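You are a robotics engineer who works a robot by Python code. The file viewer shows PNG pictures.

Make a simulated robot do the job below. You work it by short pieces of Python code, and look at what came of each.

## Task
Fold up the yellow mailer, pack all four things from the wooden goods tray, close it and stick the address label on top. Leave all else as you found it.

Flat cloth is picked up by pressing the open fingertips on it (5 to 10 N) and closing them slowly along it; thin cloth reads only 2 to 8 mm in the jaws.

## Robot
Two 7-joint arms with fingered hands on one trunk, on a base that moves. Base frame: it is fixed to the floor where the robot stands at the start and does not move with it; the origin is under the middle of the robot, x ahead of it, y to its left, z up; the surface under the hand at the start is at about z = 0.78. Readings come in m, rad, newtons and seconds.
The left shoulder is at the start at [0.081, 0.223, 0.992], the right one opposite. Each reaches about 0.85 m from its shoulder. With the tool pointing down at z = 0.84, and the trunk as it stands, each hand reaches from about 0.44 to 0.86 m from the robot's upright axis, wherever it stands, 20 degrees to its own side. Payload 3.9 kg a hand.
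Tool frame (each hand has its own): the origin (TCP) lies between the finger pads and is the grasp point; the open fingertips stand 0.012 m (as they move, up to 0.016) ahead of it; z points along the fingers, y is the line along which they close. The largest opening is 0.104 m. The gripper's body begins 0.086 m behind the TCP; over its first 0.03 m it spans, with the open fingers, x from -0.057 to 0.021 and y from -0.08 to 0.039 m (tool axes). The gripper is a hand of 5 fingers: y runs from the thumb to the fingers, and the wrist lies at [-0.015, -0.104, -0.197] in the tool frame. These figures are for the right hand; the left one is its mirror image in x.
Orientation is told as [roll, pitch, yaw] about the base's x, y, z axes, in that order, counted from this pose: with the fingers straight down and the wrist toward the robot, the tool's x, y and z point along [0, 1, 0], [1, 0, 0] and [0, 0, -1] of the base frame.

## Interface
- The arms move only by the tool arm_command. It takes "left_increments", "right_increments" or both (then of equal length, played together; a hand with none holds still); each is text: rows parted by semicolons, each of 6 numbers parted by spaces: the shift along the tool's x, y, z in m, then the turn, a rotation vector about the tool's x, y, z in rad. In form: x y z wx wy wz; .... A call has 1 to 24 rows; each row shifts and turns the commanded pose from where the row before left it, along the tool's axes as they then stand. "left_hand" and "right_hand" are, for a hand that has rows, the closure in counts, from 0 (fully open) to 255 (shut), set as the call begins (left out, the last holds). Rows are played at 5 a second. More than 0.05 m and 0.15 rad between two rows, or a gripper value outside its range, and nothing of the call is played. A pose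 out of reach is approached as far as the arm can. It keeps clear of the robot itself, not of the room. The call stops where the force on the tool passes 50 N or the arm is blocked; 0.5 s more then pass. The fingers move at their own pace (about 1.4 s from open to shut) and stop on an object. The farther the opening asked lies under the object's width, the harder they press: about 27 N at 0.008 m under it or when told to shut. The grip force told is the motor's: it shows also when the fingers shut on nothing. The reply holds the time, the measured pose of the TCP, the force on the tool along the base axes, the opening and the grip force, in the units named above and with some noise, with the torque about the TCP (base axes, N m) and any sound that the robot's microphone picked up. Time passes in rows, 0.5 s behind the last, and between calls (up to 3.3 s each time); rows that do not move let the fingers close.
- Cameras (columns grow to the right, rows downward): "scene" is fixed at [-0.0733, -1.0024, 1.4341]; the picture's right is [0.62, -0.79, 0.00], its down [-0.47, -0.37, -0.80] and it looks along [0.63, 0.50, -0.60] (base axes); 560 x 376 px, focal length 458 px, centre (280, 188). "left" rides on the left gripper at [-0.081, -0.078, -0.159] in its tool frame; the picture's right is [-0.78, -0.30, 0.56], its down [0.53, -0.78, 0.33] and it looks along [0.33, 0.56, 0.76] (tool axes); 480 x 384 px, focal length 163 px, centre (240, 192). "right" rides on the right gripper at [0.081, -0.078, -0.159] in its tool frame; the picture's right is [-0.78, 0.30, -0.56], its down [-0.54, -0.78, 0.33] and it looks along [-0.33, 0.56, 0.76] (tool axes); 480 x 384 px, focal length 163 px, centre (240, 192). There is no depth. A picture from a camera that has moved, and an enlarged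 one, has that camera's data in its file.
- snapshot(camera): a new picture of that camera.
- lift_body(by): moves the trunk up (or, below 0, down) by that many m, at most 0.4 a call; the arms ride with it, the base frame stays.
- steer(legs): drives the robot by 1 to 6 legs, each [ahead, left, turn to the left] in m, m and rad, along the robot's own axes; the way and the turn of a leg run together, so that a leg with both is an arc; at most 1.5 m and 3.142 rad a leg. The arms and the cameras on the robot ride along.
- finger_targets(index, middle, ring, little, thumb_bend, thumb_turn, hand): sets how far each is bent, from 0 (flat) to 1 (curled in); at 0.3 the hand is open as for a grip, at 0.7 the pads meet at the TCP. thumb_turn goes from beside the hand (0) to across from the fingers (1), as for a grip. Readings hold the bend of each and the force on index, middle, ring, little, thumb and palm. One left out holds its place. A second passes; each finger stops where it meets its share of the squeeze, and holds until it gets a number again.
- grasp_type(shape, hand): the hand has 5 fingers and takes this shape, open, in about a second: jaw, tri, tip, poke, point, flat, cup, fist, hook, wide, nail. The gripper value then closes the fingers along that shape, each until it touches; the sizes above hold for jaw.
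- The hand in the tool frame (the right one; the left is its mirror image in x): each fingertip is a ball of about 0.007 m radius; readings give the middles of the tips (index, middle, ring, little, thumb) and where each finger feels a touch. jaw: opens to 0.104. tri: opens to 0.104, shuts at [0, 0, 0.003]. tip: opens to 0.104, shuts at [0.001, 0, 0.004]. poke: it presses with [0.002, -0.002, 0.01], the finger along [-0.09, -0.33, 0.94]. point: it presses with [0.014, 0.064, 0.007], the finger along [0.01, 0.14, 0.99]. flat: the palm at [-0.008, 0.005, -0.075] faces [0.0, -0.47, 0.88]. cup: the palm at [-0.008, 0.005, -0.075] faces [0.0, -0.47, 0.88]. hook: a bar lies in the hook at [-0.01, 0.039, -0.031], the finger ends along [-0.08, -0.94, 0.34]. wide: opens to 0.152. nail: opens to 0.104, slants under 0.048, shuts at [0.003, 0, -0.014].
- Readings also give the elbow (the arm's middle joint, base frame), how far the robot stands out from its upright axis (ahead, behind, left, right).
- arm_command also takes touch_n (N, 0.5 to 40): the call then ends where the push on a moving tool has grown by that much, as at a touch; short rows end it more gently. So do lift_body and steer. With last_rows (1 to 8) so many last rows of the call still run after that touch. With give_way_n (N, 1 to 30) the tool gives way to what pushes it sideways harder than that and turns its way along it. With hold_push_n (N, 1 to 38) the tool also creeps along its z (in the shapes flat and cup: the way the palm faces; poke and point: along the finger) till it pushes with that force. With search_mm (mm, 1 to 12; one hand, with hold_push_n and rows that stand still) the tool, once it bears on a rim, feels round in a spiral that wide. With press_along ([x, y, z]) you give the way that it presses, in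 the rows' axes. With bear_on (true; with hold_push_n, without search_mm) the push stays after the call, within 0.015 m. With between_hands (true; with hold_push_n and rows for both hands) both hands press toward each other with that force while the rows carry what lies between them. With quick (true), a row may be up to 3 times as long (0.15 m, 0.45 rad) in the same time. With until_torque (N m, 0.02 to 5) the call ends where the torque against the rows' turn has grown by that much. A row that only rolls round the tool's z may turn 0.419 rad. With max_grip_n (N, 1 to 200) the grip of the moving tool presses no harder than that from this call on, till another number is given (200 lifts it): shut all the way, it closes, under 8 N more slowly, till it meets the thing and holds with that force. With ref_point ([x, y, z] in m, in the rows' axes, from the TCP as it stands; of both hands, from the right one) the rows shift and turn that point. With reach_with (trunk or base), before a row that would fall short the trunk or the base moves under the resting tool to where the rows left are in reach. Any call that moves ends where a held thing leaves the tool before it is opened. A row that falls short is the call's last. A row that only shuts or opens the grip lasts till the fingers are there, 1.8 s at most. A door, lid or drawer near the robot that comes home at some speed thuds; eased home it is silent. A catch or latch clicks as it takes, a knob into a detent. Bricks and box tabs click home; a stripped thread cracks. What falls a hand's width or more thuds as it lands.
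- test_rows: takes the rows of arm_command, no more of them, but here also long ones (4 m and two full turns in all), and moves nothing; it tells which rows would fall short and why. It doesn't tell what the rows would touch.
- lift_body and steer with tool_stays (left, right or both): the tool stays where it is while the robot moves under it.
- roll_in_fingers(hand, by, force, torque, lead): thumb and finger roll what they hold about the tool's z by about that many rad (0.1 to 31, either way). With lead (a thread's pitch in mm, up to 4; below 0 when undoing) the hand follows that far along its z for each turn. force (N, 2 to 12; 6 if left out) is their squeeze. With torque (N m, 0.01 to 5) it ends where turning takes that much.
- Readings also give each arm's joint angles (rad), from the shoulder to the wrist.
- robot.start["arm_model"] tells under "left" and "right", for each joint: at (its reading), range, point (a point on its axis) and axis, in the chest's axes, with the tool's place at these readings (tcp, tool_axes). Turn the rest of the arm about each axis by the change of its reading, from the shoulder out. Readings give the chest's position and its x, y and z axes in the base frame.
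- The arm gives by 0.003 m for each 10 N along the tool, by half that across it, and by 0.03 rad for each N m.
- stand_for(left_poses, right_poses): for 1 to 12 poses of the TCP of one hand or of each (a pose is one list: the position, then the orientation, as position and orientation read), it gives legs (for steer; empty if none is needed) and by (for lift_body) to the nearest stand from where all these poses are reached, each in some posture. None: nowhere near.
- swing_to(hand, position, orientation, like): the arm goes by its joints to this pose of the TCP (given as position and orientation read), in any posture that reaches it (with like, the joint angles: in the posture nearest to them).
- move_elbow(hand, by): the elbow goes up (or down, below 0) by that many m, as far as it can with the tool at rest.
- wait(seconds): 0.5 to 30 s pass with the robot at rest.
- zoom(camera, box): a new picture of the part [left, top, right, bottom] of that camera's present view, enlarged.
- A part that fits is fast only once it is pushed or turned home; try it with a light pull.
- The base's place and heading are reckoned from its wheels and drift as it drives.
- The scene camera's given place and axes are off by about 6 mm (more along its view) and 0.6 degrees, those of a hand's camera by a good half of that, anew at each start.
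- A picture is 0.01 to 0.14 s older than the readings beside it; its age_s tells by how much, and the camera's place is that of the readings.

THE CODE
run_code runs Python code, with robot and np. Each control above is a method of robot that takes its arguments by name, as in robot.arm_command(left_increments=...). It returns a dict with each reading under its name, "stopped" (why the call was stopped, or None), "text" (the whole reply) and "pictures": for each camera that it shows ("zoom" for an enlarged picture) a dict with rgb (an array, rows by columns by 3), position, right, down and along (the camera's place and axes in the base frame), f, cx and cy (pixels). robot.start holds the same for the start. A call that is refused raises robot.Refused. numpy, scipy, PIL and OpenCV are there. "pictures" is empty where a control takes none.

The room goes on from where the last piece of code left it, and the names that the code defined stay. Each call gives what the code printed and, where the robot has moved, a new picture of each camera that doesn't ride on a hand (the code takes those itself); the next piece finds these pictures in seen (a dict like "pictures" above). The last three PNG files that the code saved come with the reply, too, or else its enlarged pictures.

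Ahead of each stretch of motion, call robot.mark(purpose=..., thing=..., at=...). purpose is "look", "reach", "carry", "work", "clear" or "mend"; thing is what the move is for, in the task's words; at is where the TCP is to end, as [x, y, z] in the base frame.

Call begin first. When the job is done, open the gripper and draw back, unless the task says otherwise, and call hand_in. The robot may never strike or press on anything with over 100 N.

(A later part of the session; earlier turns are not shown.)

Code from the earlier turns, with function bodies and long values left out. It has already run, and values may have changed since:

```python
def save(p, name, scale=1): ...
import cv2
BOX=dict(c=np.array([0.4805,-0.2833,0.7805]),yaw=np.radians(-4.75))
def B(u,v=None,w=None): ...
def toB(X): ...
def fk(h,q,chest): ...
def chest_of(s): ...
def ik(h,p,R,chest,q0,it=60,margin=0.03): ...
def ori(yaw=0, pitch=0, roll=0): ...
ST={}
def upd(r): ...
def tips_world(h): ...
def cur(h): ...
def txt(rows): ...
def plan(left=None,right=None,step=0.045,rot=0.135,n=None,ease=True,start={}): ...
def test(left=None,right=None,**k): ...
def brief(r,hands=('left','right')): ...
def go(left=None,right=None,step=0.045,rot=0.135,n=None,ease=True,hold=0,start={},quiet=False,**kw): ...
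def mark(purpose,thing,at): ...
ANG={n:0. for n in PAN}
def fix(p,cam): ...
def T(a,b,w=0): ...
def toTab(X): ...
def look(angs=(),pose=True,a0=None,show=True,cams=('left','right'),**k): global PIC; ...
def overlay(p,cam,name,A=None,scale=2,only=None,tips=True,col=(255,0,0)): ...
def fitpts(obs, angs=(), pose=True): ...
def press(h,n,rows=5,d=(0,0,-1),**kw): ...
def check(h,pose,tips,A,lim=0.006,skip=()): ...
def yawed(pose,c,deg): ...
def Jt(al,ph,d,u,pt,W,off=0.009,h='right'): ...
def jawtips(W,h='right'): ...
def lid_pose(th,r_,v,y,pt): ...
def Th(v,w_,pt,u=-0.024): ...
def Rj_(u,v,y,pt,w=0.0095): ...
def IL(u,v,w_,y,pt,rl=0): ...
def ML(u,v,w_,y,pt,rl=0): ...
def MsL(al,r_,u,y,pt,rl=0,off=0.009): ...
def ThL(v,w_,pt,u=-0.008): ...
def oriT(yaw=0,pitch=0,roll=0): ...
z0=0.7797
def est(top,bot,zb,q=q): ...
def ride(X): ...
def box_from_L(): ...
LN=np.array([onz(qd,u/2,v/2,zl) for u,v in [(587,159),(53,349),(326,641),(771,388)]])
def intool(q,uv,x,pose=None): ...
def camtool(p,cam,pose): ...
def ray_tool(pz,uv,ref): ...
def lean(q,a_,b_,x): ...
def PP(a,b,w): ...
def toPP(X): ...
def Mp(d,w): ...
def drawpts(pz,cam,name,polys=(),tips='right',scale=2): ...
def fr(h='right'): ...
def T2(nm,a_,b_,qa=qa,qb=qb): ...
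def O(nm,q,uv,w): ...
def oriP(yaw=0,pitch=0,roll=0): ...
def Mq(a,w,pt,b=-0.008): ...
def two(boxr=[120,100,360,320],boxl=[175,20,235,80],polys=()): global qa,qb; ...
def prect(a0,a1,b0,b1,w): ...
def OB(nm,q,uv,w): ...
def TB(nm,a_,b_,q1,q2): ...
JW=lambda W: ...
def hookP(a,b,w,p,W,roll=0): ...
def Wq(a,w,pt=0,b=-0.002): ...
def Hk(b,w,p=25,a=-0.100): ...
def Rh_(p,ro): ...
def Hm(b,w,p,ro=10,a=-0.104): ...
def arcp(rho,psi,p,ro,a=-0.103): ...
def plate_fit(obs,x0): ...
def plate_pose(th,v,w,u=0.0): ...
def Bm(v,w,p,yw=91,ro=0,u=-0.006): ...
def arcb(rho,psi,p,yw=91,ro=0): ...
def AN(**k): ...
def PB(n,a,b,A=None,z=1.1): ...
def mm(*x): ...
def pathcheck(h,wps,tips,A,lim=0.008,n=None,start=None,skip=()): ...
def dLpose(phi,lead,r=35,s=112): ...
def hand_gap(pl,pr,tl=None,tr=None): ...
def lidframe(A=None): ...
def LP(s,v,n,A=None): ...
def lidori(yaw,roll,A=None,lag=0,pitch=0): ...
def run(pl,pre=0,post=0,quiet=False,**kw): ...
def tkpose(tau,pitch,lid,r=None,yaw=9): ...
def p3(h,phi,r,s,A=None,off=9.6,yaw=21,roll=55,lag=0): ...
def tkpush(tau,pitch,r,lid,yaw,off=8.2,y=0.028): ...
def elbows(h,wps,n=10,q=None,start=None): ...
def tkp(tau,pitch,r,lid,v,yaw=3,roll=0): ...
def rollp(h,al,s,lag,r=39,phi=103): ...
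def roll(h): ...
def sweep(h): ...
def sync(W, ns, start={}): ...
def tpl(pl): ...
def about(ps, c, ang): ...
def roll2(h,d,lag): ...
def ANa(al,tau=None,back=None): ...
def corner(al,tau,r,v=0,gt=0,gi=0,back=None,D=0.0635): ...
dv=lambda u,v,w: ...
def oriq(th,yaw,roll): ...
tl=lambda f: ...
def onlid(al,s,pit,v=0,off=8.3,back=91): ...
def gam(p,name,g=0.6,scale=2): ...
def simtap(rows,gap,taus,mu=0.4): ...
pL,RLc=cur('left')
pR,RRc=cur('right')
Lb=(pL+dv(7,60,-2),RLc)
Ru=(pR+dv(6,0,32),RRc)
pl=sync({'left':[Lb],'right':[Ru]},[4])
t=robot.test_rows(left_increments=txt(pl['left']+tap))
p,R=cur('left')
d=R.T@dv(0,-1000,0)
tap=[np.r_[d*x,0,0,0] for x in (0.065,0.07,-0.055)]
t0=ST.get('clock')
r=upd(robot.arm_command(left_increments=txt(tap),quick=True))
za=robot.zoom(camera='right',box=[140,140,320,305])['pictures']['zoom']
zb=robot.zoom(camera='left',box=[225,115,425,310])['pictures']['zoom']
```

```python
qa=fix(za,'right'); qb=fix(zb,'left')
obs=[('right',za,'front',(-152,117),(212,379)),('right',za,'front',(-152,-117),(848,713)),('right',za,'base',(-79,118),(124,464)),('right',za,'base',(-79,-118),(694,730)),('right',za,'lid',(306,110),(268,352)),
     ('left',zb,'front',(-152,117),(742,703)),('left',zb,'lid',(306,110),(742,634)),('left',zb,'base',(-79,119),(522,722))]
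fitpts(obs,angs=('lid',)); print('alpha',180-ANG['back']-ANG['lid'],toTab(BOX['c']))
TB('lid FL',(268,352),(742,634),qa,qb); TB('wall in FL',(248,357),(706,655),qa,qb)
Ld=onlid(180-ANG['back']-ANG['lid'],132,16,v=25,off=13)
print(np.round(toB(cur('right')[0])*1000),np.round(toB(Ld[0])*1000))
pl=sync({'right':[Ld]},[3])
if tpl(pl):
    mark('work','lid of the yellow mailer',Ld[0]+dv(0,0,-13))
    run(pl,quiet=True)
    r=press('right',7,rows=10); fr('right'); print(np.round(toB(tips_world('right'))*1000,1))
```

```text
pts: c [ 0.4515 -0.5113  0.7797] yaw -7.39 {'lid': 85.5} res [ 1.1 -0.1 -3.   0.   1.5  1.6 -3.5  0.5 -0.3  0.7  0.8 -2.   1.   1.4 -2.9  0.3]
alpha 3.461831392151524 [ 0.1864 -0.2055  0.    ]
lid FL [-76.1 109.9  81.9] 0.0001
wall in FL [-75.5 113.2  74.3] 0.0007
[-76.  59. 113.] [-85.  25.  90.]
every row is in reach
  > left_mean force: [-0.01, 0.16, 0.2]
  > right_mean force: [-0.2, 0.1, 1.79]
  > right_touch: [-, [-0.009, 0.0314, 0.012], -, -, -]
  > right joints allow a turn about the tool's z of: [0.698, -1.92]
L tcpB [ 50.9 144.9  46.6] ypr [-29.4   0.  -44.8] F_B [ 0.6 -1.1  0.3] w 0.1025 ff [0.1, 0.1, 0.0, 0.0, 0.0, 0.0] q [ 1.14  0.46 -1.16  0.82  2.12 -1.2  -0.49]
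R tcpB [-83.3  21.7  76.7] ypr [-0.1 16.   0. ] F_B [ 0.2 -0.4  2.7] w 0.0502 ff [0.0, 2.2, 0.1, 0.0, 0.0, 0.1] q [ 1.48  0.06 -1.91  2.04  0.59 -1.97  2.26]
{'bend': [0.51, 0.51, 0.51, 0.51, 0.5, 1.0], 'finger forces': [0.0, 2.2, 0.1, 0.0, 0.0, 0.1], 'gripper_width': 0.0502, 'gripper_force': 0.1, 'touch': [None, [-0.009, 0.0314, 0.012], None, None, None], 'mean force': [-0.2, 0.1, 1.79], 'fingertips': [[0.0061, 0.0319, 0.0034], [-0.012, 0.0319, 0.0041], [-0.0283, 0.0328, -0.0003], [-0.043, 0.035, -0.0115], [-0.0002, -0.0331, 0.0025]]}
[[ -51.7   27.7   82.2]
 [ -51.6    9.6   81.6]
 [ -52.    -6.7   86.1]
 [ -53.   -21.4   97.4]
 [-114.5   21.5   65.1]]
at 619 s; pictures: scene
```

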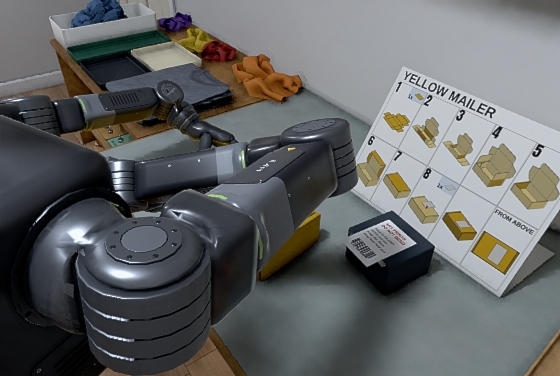

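```python
r=press('right',6,rows=5); fr('right'); print(np.round(toB(tips_world('right'))*1000,1))
zb=robot.zoom(camera='left',box=[225,115,425,310])['pictures']['zoom']; save(zb,'b.png',2)
zs=robot.zoom(camera='scene',box=[325,195,455,305])['pictures']['zoom']; save(zs,'s.png',2)
zl=robot.zoom(camera='left',box=[280,75,380,145])['pictures']['zoom']; save(zl,'l.png',2)
```

```text
> left_mean force: [-0.04, 0.0, -0.04]
  > right_mean force: [-0.24, -0.79, 4.79]
  > right_touch: [-, [-0.0091, 0.0312, 0.011], -, -, -]
  > right joints allow a turn about the tool's z of: [0.698, -1.92]
L tcpB [ 50.9 144.9  46.6] ypr [-29.4   0.  -44.8] F_B [ 1.1  0.4 -0.2] w 0.1025 ff [0.0, 0.0, 0.0, 0.1, 0.1, 0.0] q [ 1.14  0.46 -1.16  0.82  2.12 -1.2  -0.49]
R tcpB [-82.9  21.3  74.8] ypr [-0.3 16.3 -0.2] F_B [-0.8 -1.5  6.8] w 0.0502 ff [0.0, 5.9, 0.0, 0.1, 0.1, 0.0] q [ 1.48  0.06 -1.92  2.03  0.58 -1.97  2.26]
{'bend': [0.51, 0.51, 0.51, 0.51, 0.5, 1.0], 'finger forces': [0.0, 5.9, 0.0, 0.1, 0.1, 0.0], 'gripper_width': 0.0502, 'gripper_force': 0.0, 'touch': [None, [-0.0091, 0.0312, 0.011], None, None, None], 'mean force': [-0.24, -0.79, 4.79], 'fingertips': [[0.0061, 0.0319, 0.0034], [-0.0108, 0.0318, 0.0049], [-0.0283, 0.0328, -0.0003], [-0.043, 0.035, -0.0115], [-0.0002, -0.0331, 0.0025]]}
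[[ -51.3   27.3   80.5]
 [ -51.    10.4   79. ]
 [ -51.6   -7.1   84.4]
 [ -52.7  -21.7   95.8]
 [-114.    21.2   63.1]]
at 620 s; pictures: scene, b.png, s.png, l.png
```

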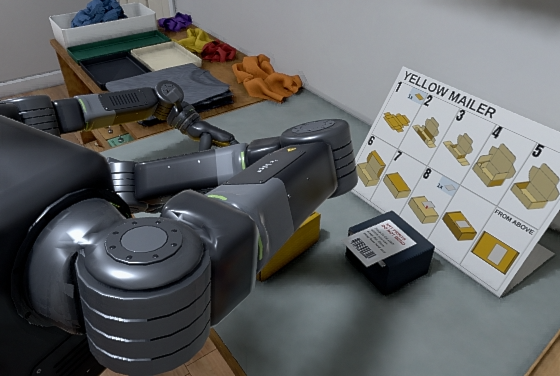

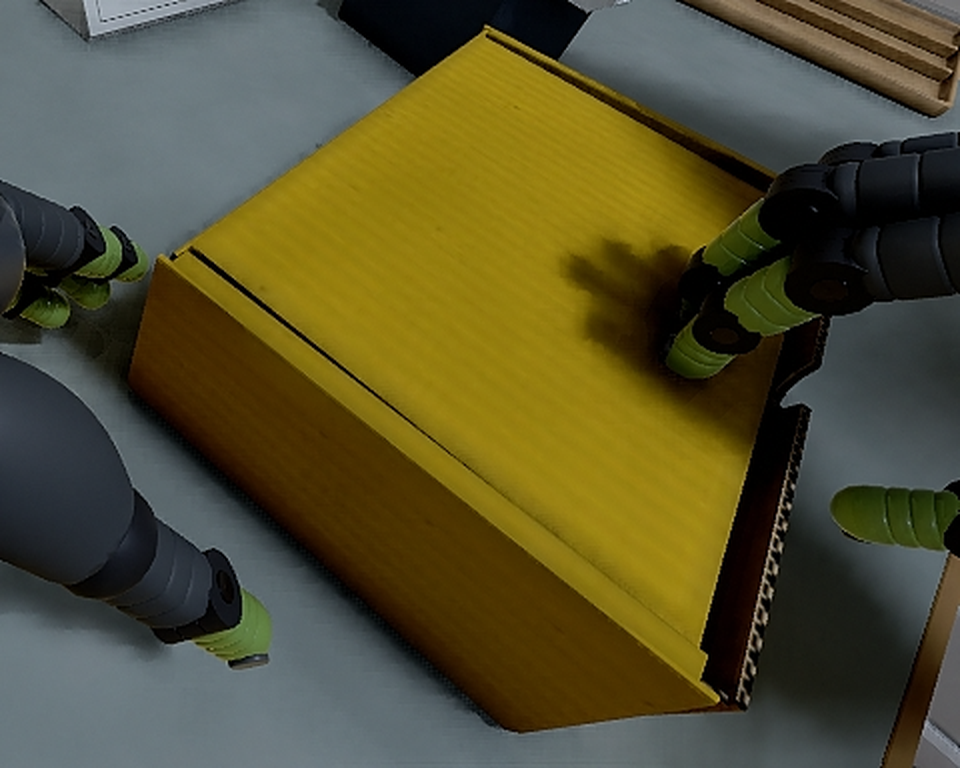

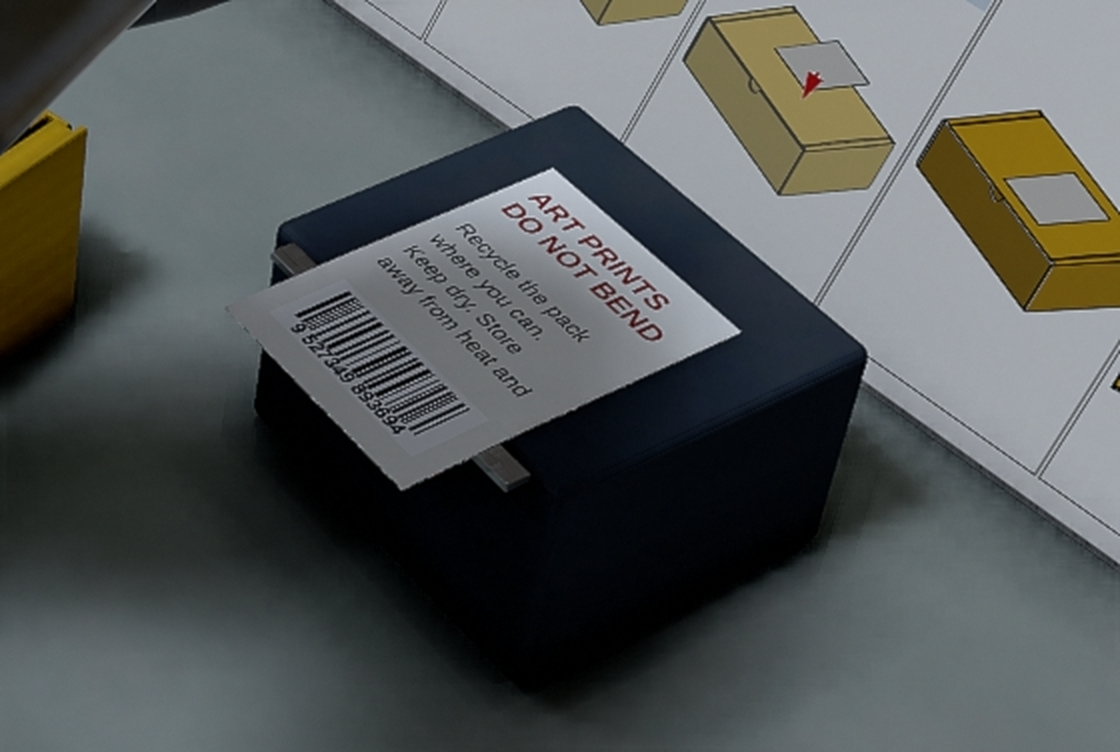

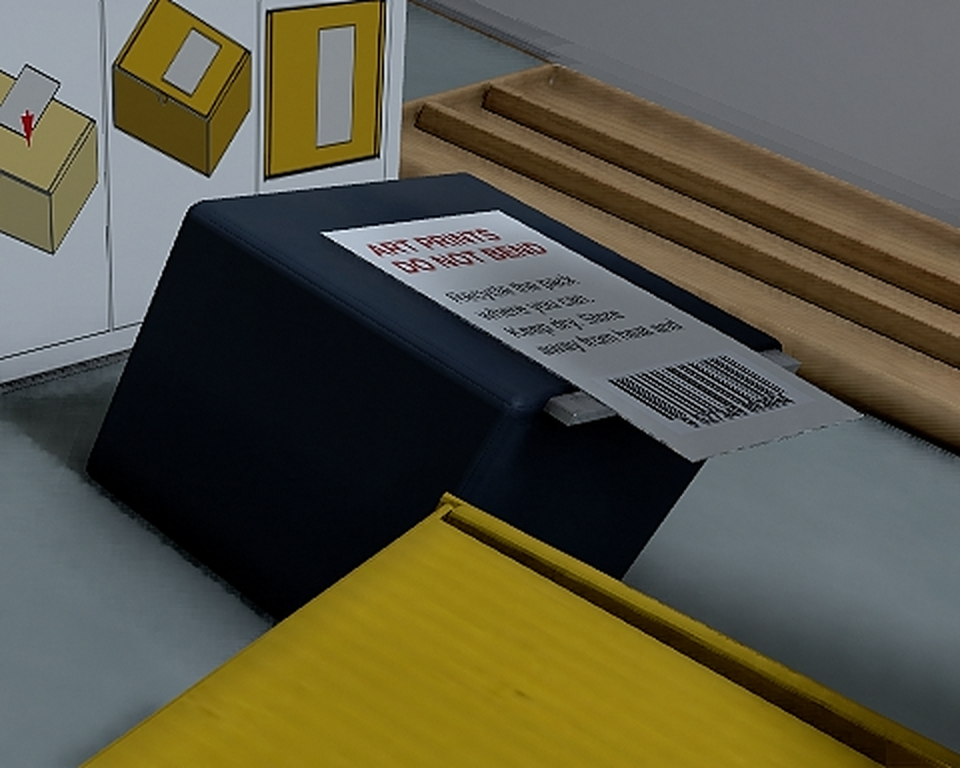

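```python
qs=fix(zs,'scene'); ql=fix(zl,'left')
LP4=[TB('FL',(553,168),(320,232),qs,ql),TB('NL',(226,306),(693,461),qs,ql),TB('NR',(402,490),(863,415),qs,ql),TB('FR',(742,331),(499,210),qs,ql)]
print([round(float(np.linalg.norm(LP4[i]-LP4[i-1]))*1000,1) for i in range(4)])
for nm,uv in (('FL',(320,232)),('NL',(693,461)),('NR',(863,415)),('FR',(499,210))): OB('L '+nm,ql,uv,0.076)
for nm,uv in (('FL',(553,168)),('NL',(226,306)),('NR',(402,490)),('FR',(742,331)),('bar R',(508,486)),('bar L',(274,253))): OB('S '+nm,qs,uv,0.076)
TB('bar L near',(273,256),(567,417),qs,ql)
print(np.round(toB(np.array(LN))*1000,1))
zc=robot.zoom(camera='scene',box=[440,200,545,290])['pictures']['zoom']; save(zc,'c.png',2)
```

```text
FL [ 163.3 -226.4   75.9] 0.0011
NL [  53.1 -198.    74.9] 0.0018
NR [  33.7 -271.1   75. ] 0.0014
FR [ 143.7 -299.7   76.3] 0.0014
[75.9, 113.8, 75.7, 113.7]
L FL [ 161.6 -223.5   76. ]
L NL [  51.1 -191.    76. ]
L NR [  32.3 -264.4   76. ]
L FR [ 142. -297.   76.]
S FL [ 164.8 -226.    76. ]
S NL [  54.5 -198.2   76. ]
S NR [  34.7 -271.3   76. ]
S FR [ 146.  -299.1   76. ]
S bar R [  55.  -288.9   76. ]
S bar L [  80.2 -193.8   76. ]
bar L near [  80.3 -193.    73.3] 0.001
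[[ 163.2 -226.6   77.5]
 [  52.8 -198.5   77.5]
 [  33.8 -271.3   77.5]
 [ 143.7 -300.1   77.5]]
at 620 s; pictures: c.png
```

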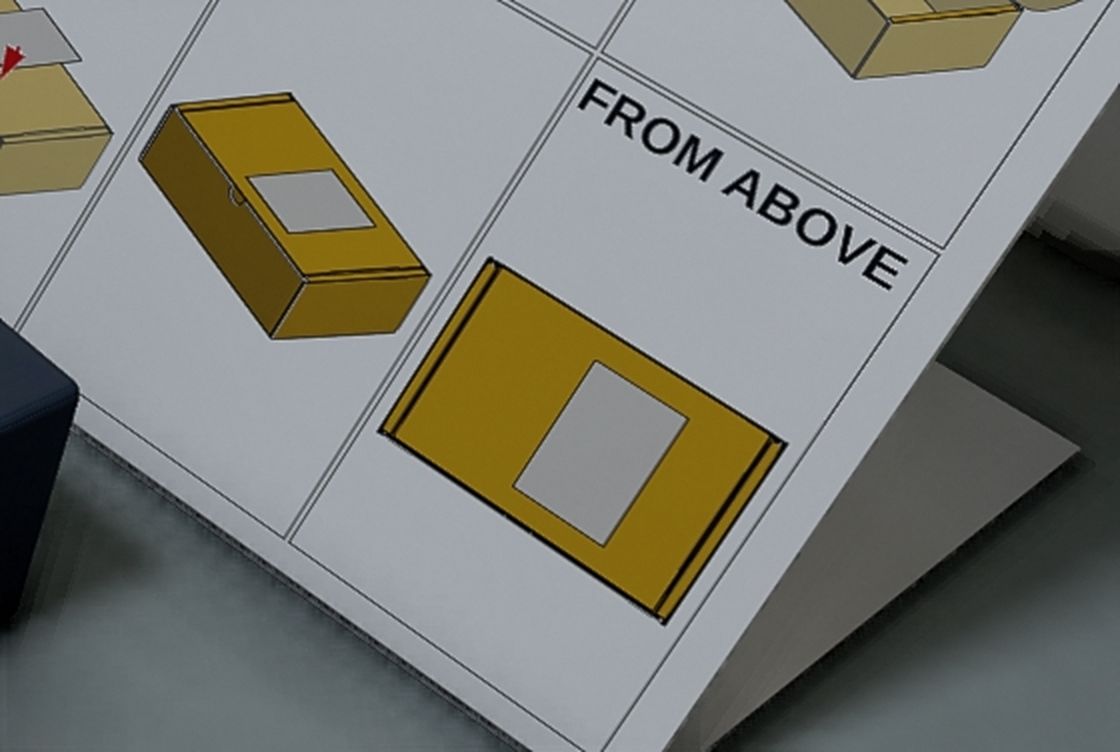

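```python
src=np.float32([(490,257),(789,443),(665,626),(377,432)]); dst=np.float32([(80.5,120.6),(80.5,-120.6),(-80.5,-120.6),(-80.5,120.6)])
H=cv2.getPerspectiveTransform(src,dst); lab=cv2.perspectiveTransform(np.float32([[(596,360),(689,418),(604,547),(513,486)]]),H)[0]; print(np.round(lab,1),lab.mean(0))
Lc=np.mean(LP4,0); ax=(LP4[0]+LP4[3]-LP4[1]-LP4[2]); ax[2]=0; ax/=np.linalg.norm(ax); print('label centre',np.round(toB(Lc)*1000,1),'yaw in B',np.degrees(np.arctan2(ax[1],ax[0])-BOX['yaw']))
for h in ('left','right'): print(h,'shoulder',np.round(toB(fk(h,ST[h+'_joint angles'],chest_of(ST))[2][1])*1000),'elbow',np.round(toB(ST[h+'_elbow'])*1000))
print('table edge',np.round(toB(T(0,-0.6,0))*1000),np.round(toB(T(0,0,0))*1000)); print({k:ST[k] for k in ST if 'trunk' in k or 'stands' in k or 'heading' in k})
```

```text
[[ 57.   17.6]
 [ 57.4 -56.9]
 [-57.  -57.6]
 [-56.7  17.6]] [  0.1885 -19.8339]
label centre [  98.4 -248.8   75.6] yaw in B -14.516110787861555
left shoulder [-490.  122.  368.] elbow [-264.  317.  237.]
right shoulder [-367. -307.  369.] elbow [ -57. -222.  315.]
table edge [-245. -361.    0.] [-152.  232.    0.]
{'trunk travel left (down, up)': [-0.265, 0.126], 'robot x, y, heading': [-0.011, -0.5518, 0.149], 'stands out': [0.644, 0.386, 0.424, 0.296]}
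at 620 s; pictures: none, as the robot has not moved
```

```python
ANG.update(ANa(-1.5,90,91)); ANG.update(dL=89,dR=89)
nearC=(LP4[1]+LP4[2])/2; nearC[2]=z0+0.0758
RG=ori(0,62,0); pG=nearC+ax*0.0115-RG[:,2]*0.003
Rn=cur('right'); up=(Rn[0]+dv(0,-8,38),ori(0,18,0))
pre=(pG-ax*0.045+dv(0,0,2),RG)
wR=[(mm(-45,-120,140),ori(4,32,0)),(mm(-8,-218,112),ori(2,52,0)),pre]
t30=jawtips(0.03)
print(np.round(toB(pG)*1000,1)); pathcheck('right',wR+[(pG,RG)],t30,ANG,0.035,start=up)
elbows('right',[up]+wR+[(pG,RG)],n=8)
RP=ori(14.5,62,0); pP=mm(-45,-20,95)
r=test(right=[up]+wR+[(pG,RG),(pG-ax*0.04+dv(0,0,50),RG),(pP+dv(0,0,40),RP),(pP,RP)])
```

```text
[  51.9 -237.4   77.2]
r 0 [-83.  13. 113.] reach 0.34 ['front:th1.0 +25out@(-183,13)', 'lid:th1.0 +34out@(332,13)', 'tuck:th1.0 +34out@(272,13)']
r 1 [-77.  -9. 122.] reach 0.32 ['front:th1.0 +30out@(-190,-9)']
r 2 [-67. -48. 132.] reach 0.29 []
r 3 [-55. -87. 138.] reach 0.26 []
r 4 [ -43. -126.  140.] reach 0.23 []
r 5 [ -31. -165.  134.] reach 0.23 []
r 6 [ -18. -200.  124.] reach 0.24 []
r 7 [  -7. -219.  110.] reach 0.27 []
r 8 [   1. -223.   88.] reach 0.32 []
r 9 [  34. -233.   77.] reach 0.35 ['table:wrist +30']
r 10 [  52. -237.   77.] reach 0.36 ['table:wrist +30']
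  el [ -55. -220.  314.] wr [-238.    8.  235.] [ 1.48  0.06 -1.91  2.04  0.58 -1.97  2.26] e0.000
  el [ -51. -218.  354.] wr [-242.    1.  266.] [ 1.6   0.06 -1.91  2.11  0.69 -1.98  2.31] e0.000
  el [ -45. -247.  398.] wr [-243.  -56.  272.] [ 1.74  0.15 -2.04  2.3   0.67 -1.98  2.42] e0.000
  el [ -43. -286.  421.] wr [-238. -117.  262.] [ 1.83  0.26 -2.23  2.45  0.52 -1.98  2.5 ] e0.000
  el [ -47. -286.  443.] wr [-235. -177.  236.] [ 1.91  0.24 -2.54  2.48  0.35 -1.98  2.68] e0.014
  el [-100. -479.  286.] wr [-231. -225.  188.] [ 1.29  0.87 -2.16  2.48 -0.56 -1.98  1.94] e0.002
  el [-118. -492.  261.] wr [-225. -241.  128.] [ 1.15  0.9  -2.18  2.33 -0.83 -1.98  1.99] e0.000
  el [-118. -484.  249.] wr [-197. -246.   78.] [ 1.11  0.86 -2.18  2.12 -0.9  -1.97  2.1 ] e0.000
  el [-118. -490.  258.] wr [-171. -252.   78.] [ 1.15  0.89 -2.16  2.08 -0.86 -1.89  2.14] e0.000
18 rows: right hand would fall short: row 5, 6, 7, 8, 9, 12 (row 5: joint 4, 6 at its end (1 is at the shoulder); short by 0.008 m and 0.017 rad; another posture of the arm reaches the last pose; with reach_with the robot looks for a place from which the rows are in reach)
right fingertips at the last pose, as now bent (base frame): [[0.422, -0.516, 0.899], [0.424, -0.533, 0.899], [0.424, -0.55, 0.901], [0.416, -0.566, 0.909], [0.391, -0.525, 0.842]]
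at 620 s; pictures: scene
```

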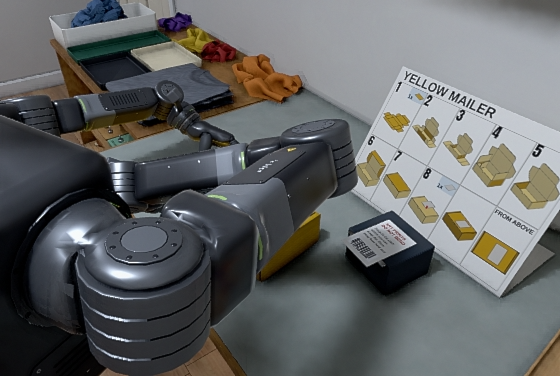

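```python
def best_ik(h,ps,ch,seeds):
    out=[]
    for q0 in seeds:
        q,e=ik(h,*ps,ch,q0,it=120); out.append((e,q))
    return out
ch=chest_of(ST); hd=np.array([np.cos(0.149),np.sin(0.149),0])
for back in (0,0.06,0.10):
  for yw,pt in ((0,62),(10,60),(18,58)):
    RG_=ori(yw,pt,0); RP_=ori(yw+14.5,pt,0); c2=(ch[0]-hd*back,ch[1]); s=''
    for ps in ((pG-ax*0.04,RG_),(pG,RG_),(pG-ax*0.03+dv(0,0,40),RG_),(mm(-35,-120,130),ori(yw+8,pt,0)),(pP+dv(0,0,35),RP_),(pP,RP_)):
        q,e=ik('right',*ps,c2,[1.0,0.7,-1.7,2.0,-0.8,-1.6,1.7],it=150); s+=' [q4 %.2f q6 %.2f el%.0f%s]'%(q[3],q[5],toB(fk('right',q,c2)[2][3])[2]*1000,'' if e<0.002 else ' X')
    print(back,yw,pt,s)
```

```text
0 0 62  [q4 2.14 q6 -1.81 el209] [q4 2.08 q6 -1.71 el222] [q4 2.25 q6 -1.78 el230] [q4 2.28 q6 -1.89 el179] [q4 2.13 q6 -1.84 el159] [q4 2.03 q6 -1.82 el148]
0 10 60  [q4 2.18 q6 -1.60 el239] [q4 2.10 q6 -1.49 el250] [q4 2.28 q6 -1.55 el261] [q4 2.35 q6 -1.67 el206] [q4 2.21 q6 -1.64 el180] [q4 2.11 q6 -1.62 el169]
0 18 58  [q4 2.19 q6 -1.41 el264] [q4 2.10 q6 -1.31 el273] [q4 2.29 q6 -1.34 el287] [q4 2.38 q6 -1.47 el233] [q4 2.26 q6 -1.45 el202] [q4 2.16 q6 -1.44 el189]
0.06 0 62  [q4 2.01 q6 -1.69 el213] [q4 1.93 q6 -1.58 el223] [q4 2.11 q6 -1.66 el233] [q4 2.16 q6 -1.76 el194] [q4 2.01 q6 -1.70 el177] [q4 1.91 q6 -1.68 el164]
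0.06 10 60  [q4 2.05 q6 -1.48 el239] [q4 1.96 q6 -1.38 el247] [q4 2.14 q6 -1.43 el260] [q4 2.22 q6 -1.54 el220] [q4 2.08 q6 -1.50 el198] [q4 1.99 q6 -1.48 el185]
0.06 18 58  [q4 2.06 q6 -1.29 el260] [q4 1.96 q6 -1.19 el266] [q4 2.15 q6 -1.23 el281] [q4 2.24 q6 -1.34 el243] [q4 2.11 q6 -1.31 el218] [q4 2.02 q6 -1.31 el204]
0.1 0 62  [q4 1.91 q6 -1.60 el214] [q4 1.81 q6 -1.50 el223] [q4 2.00 q6 -1.58 el234] [q4 2.06 q6 -1.67 el202] [q4 1.90 q6 -1.61 el187] [q4 1.81 q6 -1.59 el174]
0.1 10 60  [q4 1.95 q6 -1.40 el238] [q4 1.84 q6 -1.30 el245] [q4 2.03 q6 -1.36 el258] [q4 2.11 q6 -1.45 el226] [q4 1.97 q6 -1.40 el207] [q4 1.88 q6 -1.39 el193]
0.1 18 58  [q4 1.95 q6 -1.21 el258] [q4 1.84 q6 -1.11 el262] [q4 2.04 q6 -1.16 el277] [q4 2.13 q6 -1.25 el247] [q4 2.00 q6 -1.22 el226] [q4 1.92 q6 -1.22 el212]
at 620 s; pictures: none, as the robot has not moved
```

```python
RG=ori(6,61,0); pG=nearC+ax*0.0115-RG[:,2]*0.003; pre=(pG-ax*0.038,RG); RP=ori(20.5,61,0)
up=(Rn[0]+dv(22,-12,42),ori(2,24,0))
wR=[(mm(-12,-70,136),ori(5,42,0)),(mm(12,-155,130),ori(7,54,0)),(mm(13,-215,106),ori(7,60,0)),pre]
pathcheck('right',wR+[(pG,RG)],t30,ANG,0.035,start=up)
elbows('right',[up]+wR+[(pG,RG)],n=8)
r=test(right=[up]+wR+[(pG,RG),(pG-ax*0.03+dv(0,0,40),RG),(mm(-25,-120,128),ori(14,61,0)),(pP+dv(0,0,32),RP),(pP,RP)])
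print(check('right',(up[0],up[1]),jawtips(0.104),ANG,0.03))
```

```text
r 0 [-61.   9. 117.] reach 0.34 ['front:th1.0 +22in@(-183,9)', 'lid:th1.0 +26out@(309,9)', 'tuck:th1.0 +26out@(270,9)']
r 1 [-48.  -6. 123.] reach 0.33 ['front:th1.0 +31in@(-187,-6)', 'lid:th1.0 +31out@(296,-6)', 'tuck:th1.0 +32in@(266,-6)']
r 2 [-29. -35. 132.] reach 0.31 []
r 3 [-12. -71. 136.] reach 0.30 []
r 4 [   2. -110.  134.] reach 0.29 ['lid:th1.0 +35out@(240,-111)', 'dR:th1.0 +35out@(240,-66)', 'oR:th1.0 +31in@(-12,-234)', 'sR:th1.0 +30out@(-12,-202)', 'iR:th1.0 +30out@(-12,-160)']
r 5 [  11. -150.  131.] reach 0.29 []
r 6 [  13. -189.  121.] reach 0.29 []
r 7 [  14. -220.   96.] reach 0.31 []
r 8 [  34. -235.   77.] reach 0.34 ['table:wrist +34']
r 9 [  52. -238.   77.] reach 0.35 ['table:wrist +34']
  el [ -55. -220.  314.] wr [-238.    8.  235.] [ 1.48  0.06 -1.91  2.04  0.58 -1.97  2.26] e0.000
  el [ -51. -222.  345.] wr [-237.   -2.  252.] [ 1.58  0.07 -1.94  2.09  0.59 -1.98  2.28] e0.000
  el [ -48. -230.  387.] wr [-232.  -35.  246.] [ 1.71  0.1  -2.09  2.18  0.53 -1.98  2.37] e0.000
  el [ -53. -229.  429.] wr [-222.  -85.  222.] [ 1.85  0.08 -2.36  2.27  0.45 -1.98  2.59] e0.000
  el [ -45. -278.  429.] wr [-213. -143.  191.] [ 1.86  0.22 -2.54  2.32  0.18 -1.98  2.59] e0.020
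  el [ -74. -437.  296.] wr [-205. -200.  160.] [ 1.39  0.72 -2.25  2.33 -0.61 -1.98  2.02] e0.000
  el [ -94. -474.  294.] wr [-206. -252.  121.] [ 1.36  0.84 -2.4   2.28 -0.83 -1.96  2.13] e0.000
  el [-101. -480.  283.] wr [-192. -272.   82.] [ 1.3   0.86 -2.42  2.14 -0.86 -1.94  2.24] e0.000
  el [-101. -484.  292.] wr [-168. -276.   82.] [ 1.33  0.87 -2.41  2.09 -0.83 -1.86  2.28] e0.000
17 rows: right hand would fall short: row 5, 6, 7, 8 (row 5: joint 3, 6 at its end (1 is at the shoulder); short by 0.019 m and 0.052 rad; another posture of the arm reaches the last pose; with reach_with the robot looks for a place from which the rows are in reach)
right fingertips at the last pose, as now bent (base frame): [[0.422, -0.514, 0.899], [0.426, -0.53, 0.898], [0.427, -0.548, 0.901], [0.421, -0.564, 0.909], [0.391, -0.527, 0.842]]
['front:th1.0 +24out@(-171,7)']
at 620 s; pictures: scene
```

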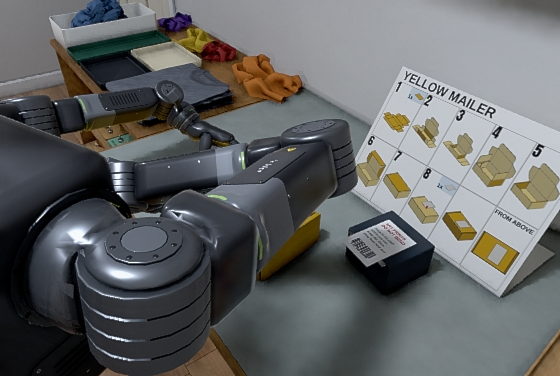

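```python
tail=[(pG,RG),(pG-ax*0.03+dv(0,0,40),RG),(mm(-25,-120,128),ori(14,61,0)),(pP+dv(0,0,32),RP),(pP,RP)]
cands={}
for yw,rl in ((22,0),(32,0),(22,15)):
    up_=(Rn[0]+dv(24,-12,42),ori(yw*0.4,22,0))
    w=[(mm(-5,-70,136),ori(yw,38,rl)),(mm(14,-155,130),ori(yw,52,rl)),(mm(14,-215,106),ori(yw*0.65,60,rl*0.4)),pre]
    cands[(yw,rl)]=(up_,w); print(yw,rl)
    pl=plan(right=[up_]+w+tail,n=24); t=robot.test_rows(right_increments=txt(pl['right'])); print(t['text'].split('\n')[0])
    elbows('right',[up_]+w+[(pG,RG)],n=7)
```

```text
22 0
every row is in reach
  el [ -55. -220.  314.] wr [-238.    8.  235.] [ 1.48  0.06 -1.91  2.04  0.58 -1.97  2.26] e0.000
  el [ -46. -241.  345.] wr [-229.  -17.  257.] [ 1.58  0.13 -1.93  2.14  0.54 -1.91  2.19] e0.000
  el [ -39. -295.  378.] wr [-209.  -78.  254.] [ 1.69  0.3  -2.08  2.28  0.31 -1.78  2.15] e0.000
  el [ -45. -369.  394.] wr [-188. -160.  227.] [ 1.76  0.51 -2.34  2.38 -0.1  -1.67  2.18] e0.000
  el [ -69. -446.  367.] wr [-183. -237.  180.] [ 1.68  0.75 -2.53  2.38 -0.6  -1.67  2.21] e0.000
  el [-102. -495.  322.] wr [-195. -283.  127.] [ 1.47  0.92 -2.53  2.29 -0.92 -1.77  2.21] e0.000
  el [ -99. -475.  280.] wr [-199. -270.   82.] [ 1.29  0.84 -2.43  2.15 -0.87 -1.97  2.23] e0.000
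  el [-100. -482.  293.] wr [-168. -276.   82.] [ 1.34  0.87 -2.42  2.09 -0.82 -1.87  2.28] e0.000
32 0
every row is in reach
  el [ -55. -220.  314.] wr [-238.    8.  235.] [ 1.48  0.06 -1.91  2.04  0.58 -1.97  2.26] e0.000
  el [ -45. -245.  347.] wr [-229.  -22.  256.] [ 1.58  0.14 -1.94  2.15  0.52 -1.88  2.18] e0.000
  el [ -39. -309.  384.] wr [-203.  -90.  255.] [ 1.71  0.34 -2.1   2.3   0.26 -1.67  2.1 ] e0.000
  el [ -56. -408.  399.] wr [-170. -185.  230.] [ 1.79  0.63 -2.37  2.39 -0.24 -1.42  2.12] e0.000
  el [-108. -509.  363.] wr [-164. -280.  173.] [ 1.68  0.98 -2.53  2.34 -0.86 -1.34  2.22] e0.000
  el [-122. -520.  321.] wr [-189. -308.  115.] [ 1.44  1.02 -2.52  2.24 -1.06 -1.64  2.26] e0.000
  el [-106. -481.  271.] wr [-205. -266.   82.] [ 1.24  0.86 -2.37  2.16 -0.9  -1.95  2.18] e0.000
  el [-107. -491.  287.] wr [-168. -276.   82.] [ 1.3   0.9  -2.36  2.09 -0.85 -1.84  2.25] e0.000
22 15
every row is in reach
  el [ -55. -220.  314.] wr [-238.    8.  235.] [ 1.48  0.06 -1.91  2.04  0.58 -1.97  2.26] e0.000
  el [ -46. -242.  348.] wr [-229.  -19.  257.] [ 1.59  0.13 -1.94  2.14  0.53 -1.91  2.18] e0.000
  el [ -39. -317.  373.] wr [-204.  -94.  251.] [ 1.67  0.36 -2.09  2.31  0.22 -1.74  2.22] e0.000
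  el [ -56. -412.  374.] wr [-179. -182.  220.] [ 1.69  0.65 -2.31  2.39 -0.25 -1.54  2.35] e0.000
  el [ -85. -475.  354.] wr [-179. -255.  168.] [ 1.63  0.85 -2.52  2.35 -0.71 -1.61  2.46] e0.000
  el [-102. -495.  320.] wr [-195. -285.  123.] [ 1.47  0.92 -2.53  2.28 -0.91 -1.79  2.35] e0.000
  el [-100. -475.  278.] wr [-203. -268.   82.] [ 1.28  0.84 -2.42  2.16 -0.87 -1.98  2.22] e0.000
  el [-101. -483.  292.] wr [-168. -276.   82.] [ 1.34  0.87 -2.41  2.09 -0.83 -1.86  2.28] e0.000
at 620 s; pictures: scene
```

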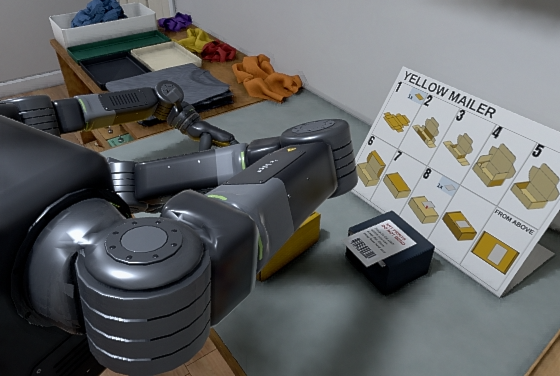

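```python
up,wR=cands[(22,0)]
mark('reach','address label',pre[0])
go(right=[up],n=3,quiet=True)
r=upd(robot.grasp_type(shape='tri',hand='right')); print(ST['right_fingertips'])
tT=np.array(ST['right_fingertips']); pathcheck('right',wR,tT,ANG,0.012)
if tpl(plan(right=wR)):
    go(right=wR,right_hand=181,hold=1); fr('right'); print(np.round(toB(ST['right_elbow'])*1000))
    two(boxr=[150,110,350,290],boxl=[290,70,410,160],polys=[LP4]); zs=robot.zoom(camera='scene',box=[290,180,450,320])['pictures']['zoom']; save(zs,'s.png',2)
```

```text
[[0.0076, 0.0581, 0.0028], [-0.0092, 0.0587, 0.0043], [-0.025, -0.0066, -0.0523], [-0.0359, -0.0075, -0.0575], [-0.0004, -0.0594, 0.0026]]
r 0 [-58.  11. 114.] reach 0.33 []
r 1 [-46.   0. 120.] reach 0.32 []
r 2 [-27. -23. 130.] reach 0.29 []
r 3 [-11. -54. 135.] reach 0.28 []
r 4 [  1. -93. 135.] reach 0.27 ['oR:th1.0 +11in@(-38,-212)', 'sR:th1.0 +9out@(-38,-204)', 'iR:th1.0 +9out@(-38,-181)']
r 5 [  10. -133.  132.] reach 0.27 []
r 6 [  15. -173.  126.] reach 0.28 []
r 7 [  14. -209.  111.] reach 0.30 []
r 8 [  15. -226.   88.] reach 0.32 []
r 9 [  15. -228.   77.] reach 0.33 []
every row is in reach
  > right joints allow a turn about the tool's z of: [2.967, -4.712]
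L tcpB [ 51.8 143.4  45.9] ypr [-29.3  -0.2 -44.8] F_B [ 0.5 -0.2 -1.3] w 0.1025 ff [0.0, 0.0, 0.0, 0.0, 0.0, 0.0] q [ 1.14  0.46 -1.16  0.82  2.12 -1.2  -0.49]
R tcpB [  14.2 -229.    77.9] ypr [ 6.4 60.8  0.4] F_B [-0.2 -0.3  1. ] w 0.0324 ff [0.0, 0.0, 0.0, 0.1, 0.1, 0.0] q [ 0.95  0.98 -2.01  2.17 -1.05 -1.76  2.05]
{'bend': [0.59, 0.58, 0.95, 0.96, 0.57, 1.0], 'finger forces': [0.0, 0.0, 0.0, 0.1, 0.1, 0.0], 'gripper_width': 0.0324, 'gripper_force': 0.1, 'touch': [None, [-0.0091, 0.0312, 0.011], None, None, None], 'mean force': [-0.24, -0.79, 4.79], 'fingertips': [[0.0072, 0.0219, 0.0037], [-0.0092, 0.0219, 0.0043], [-0.0249, -0.0072, -0.0561], [-0.0369, -0.0088, -0.0622], [0.0005, -0.023, 0.0031]]}
[-151. -520.  238.]
at 625 s; pictures: scene, a.png, b.png, s.png
```

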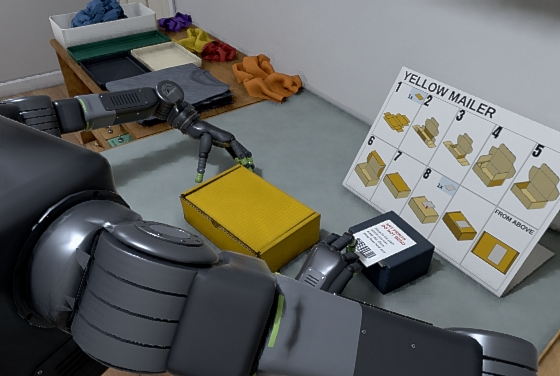

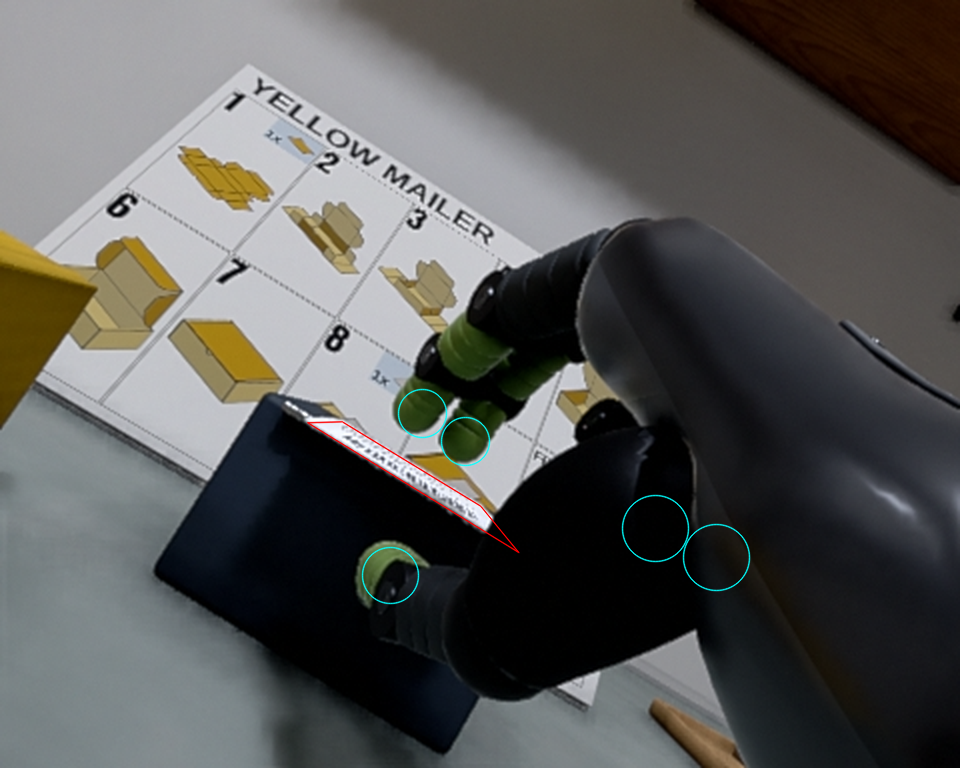

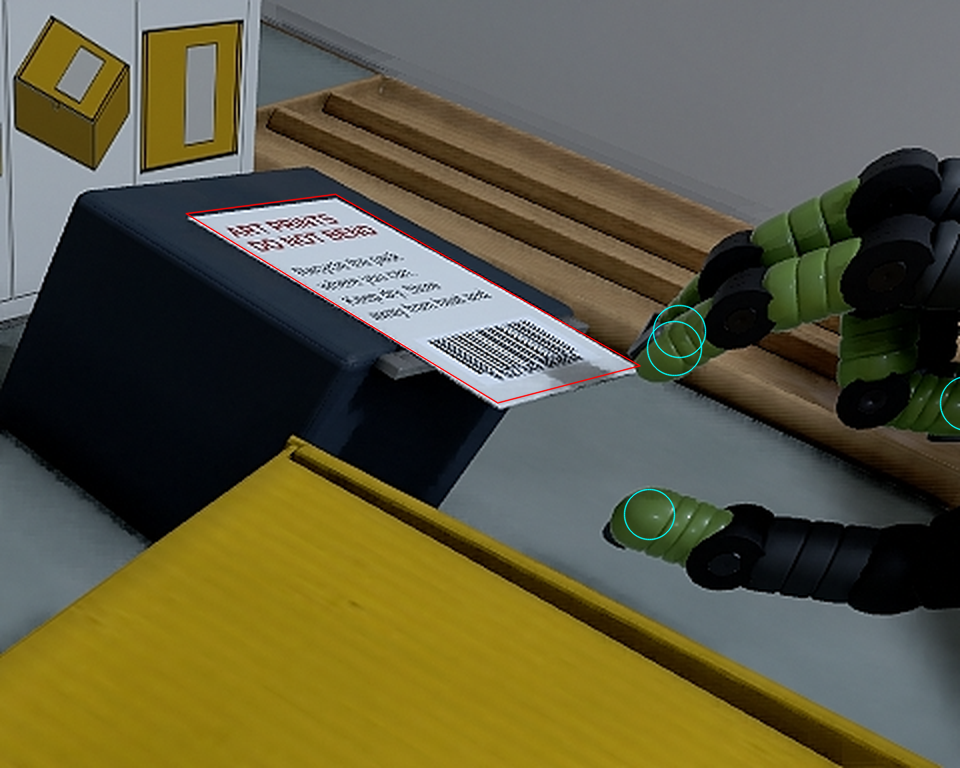

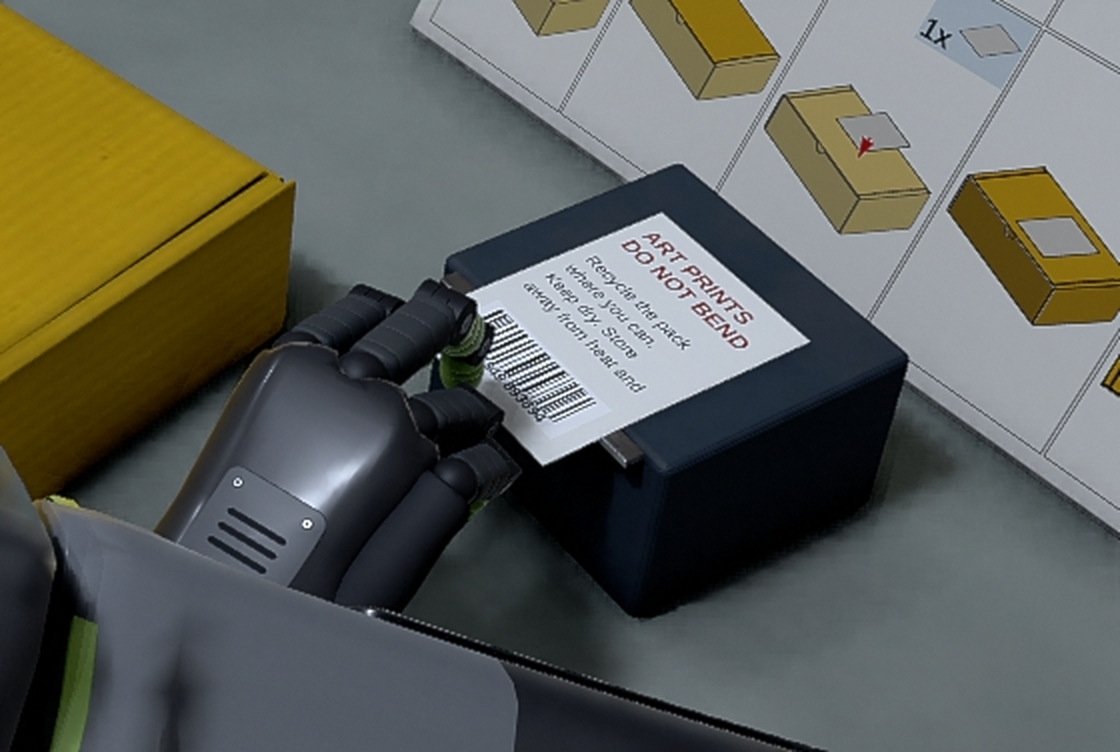

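```python
nearC[2]=z0+0.0754; pG=nearC+ax*0.0125-RG[:,2]*0.0035
mark('reach','address label',pG)
go(right=[(pG,RG)],n=4,quiet=True)
r=upd(robot.arm_command(right_increments=txt([np.zeros(6)]),right_hand=255,max_grip_n=16)); brief(r,('right',)); fr('right')
r=upd(robot.wait(seconds=0.5)); brief(r,('right',)); fr('right')
two(boxr=[170,150,310,270],boxl=[300,85,400,160],polys=[LP4])
```

```text
> left_mean force: [0.03, 0.19, 0.01]
  > right_mean force: [-0.17, -0.05, 0.6]
  > right_touch: [[0.0081, 0.0005, 0.0047], [-0.0062, 0.0017, 0.0105], -, -, [0.0007, -0.0036, -0.0017]]
  > right joints allow a turn about the tool's z of: [2.967, -1.92]
R tcpB [  51.4 -237.8   80.3] ypr [ 5.7 61.4  0. ] F_B [-1.8 -0.4  4.7] w 0.0028 ff [5.6, 8.5, 0.1, 0.1, 2.9, 0.1] q [ 1.    1.02 -1.96  2.1  -0.99 -1.66  2.1 ]
{'bend': [0.7, 0.7, 0.97, 0.98, 0.67, 1.0], 'finger forces': [5.6, 8.5, 0.1, 0.1, 2.9, 0.1], 'gripper_width': 0.0028, 'gripper_force': 15.8, 'touch': [[0.0081, 0.0005, 0.0047], [-0.0062, 0.0017, 0.0105], None, None, [0.0007, -0.0036, -0.0017]], 'mean force': [-0.17, -0.05, 0.6], 'fingertips': [[0.0088, 0.0056, 0.0031], [-0.0088, 0.006, 0.0039], [-0.0252, -0.0079, -0.0577], [-0.0358, -0.0086, -0.0644], [-0.0001, -0.0072, 0.0024]]}
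  > left_mean force: [-0.09, -0.48, 0.08]
  > right_mean force: [-0.24, -2.0, 6.12]
  > right_touch: [[0.0076, 0.0, 0.0042], [-0.0058, 0.0024, 0.0097], -, -, [0.0001, -0.0036, -0.002]]
R tcpB [  51.6 -236.3   81.1] ypr [ 5.7 61.5 -0.2] F_B [-0.2 -0.5  5.2] w 0.0016 ff [7.1, 9.2, 0.0, 0.1, 11.5, 0.1] q [ 1.    1.01 -1.96  2.1  -0.99 -1.67  2.09]
{'bend': [0.71, 0.7, 1.0, 1.0, 0.68, 1.0], 'finger forces': [7.1, 9.2, 0.0, 0.1, 11.5, 0.1], 'gripper_width': 0.0016, 'gripper_force': 15.9, 'touch': [[0.0076, 0.0, 0.0042], [-0.0058, 0.0024, 0.0097], None, None, [0.0001, -0.0036, -0.002]], 'mean force': [-0.24, -2.0, 6.12], 'fingertips': [[0.0088, 0.0056, 0.0031], [-0.0087, 0.0053, 0.0043], [-0.0235, -0.0065, -0.0625], [-0.0363, -0.0082, -0.0684], [0.0001, -0.0064, 0.0022]]}
at 628 s; pictures: scene, a.png, b.png
```

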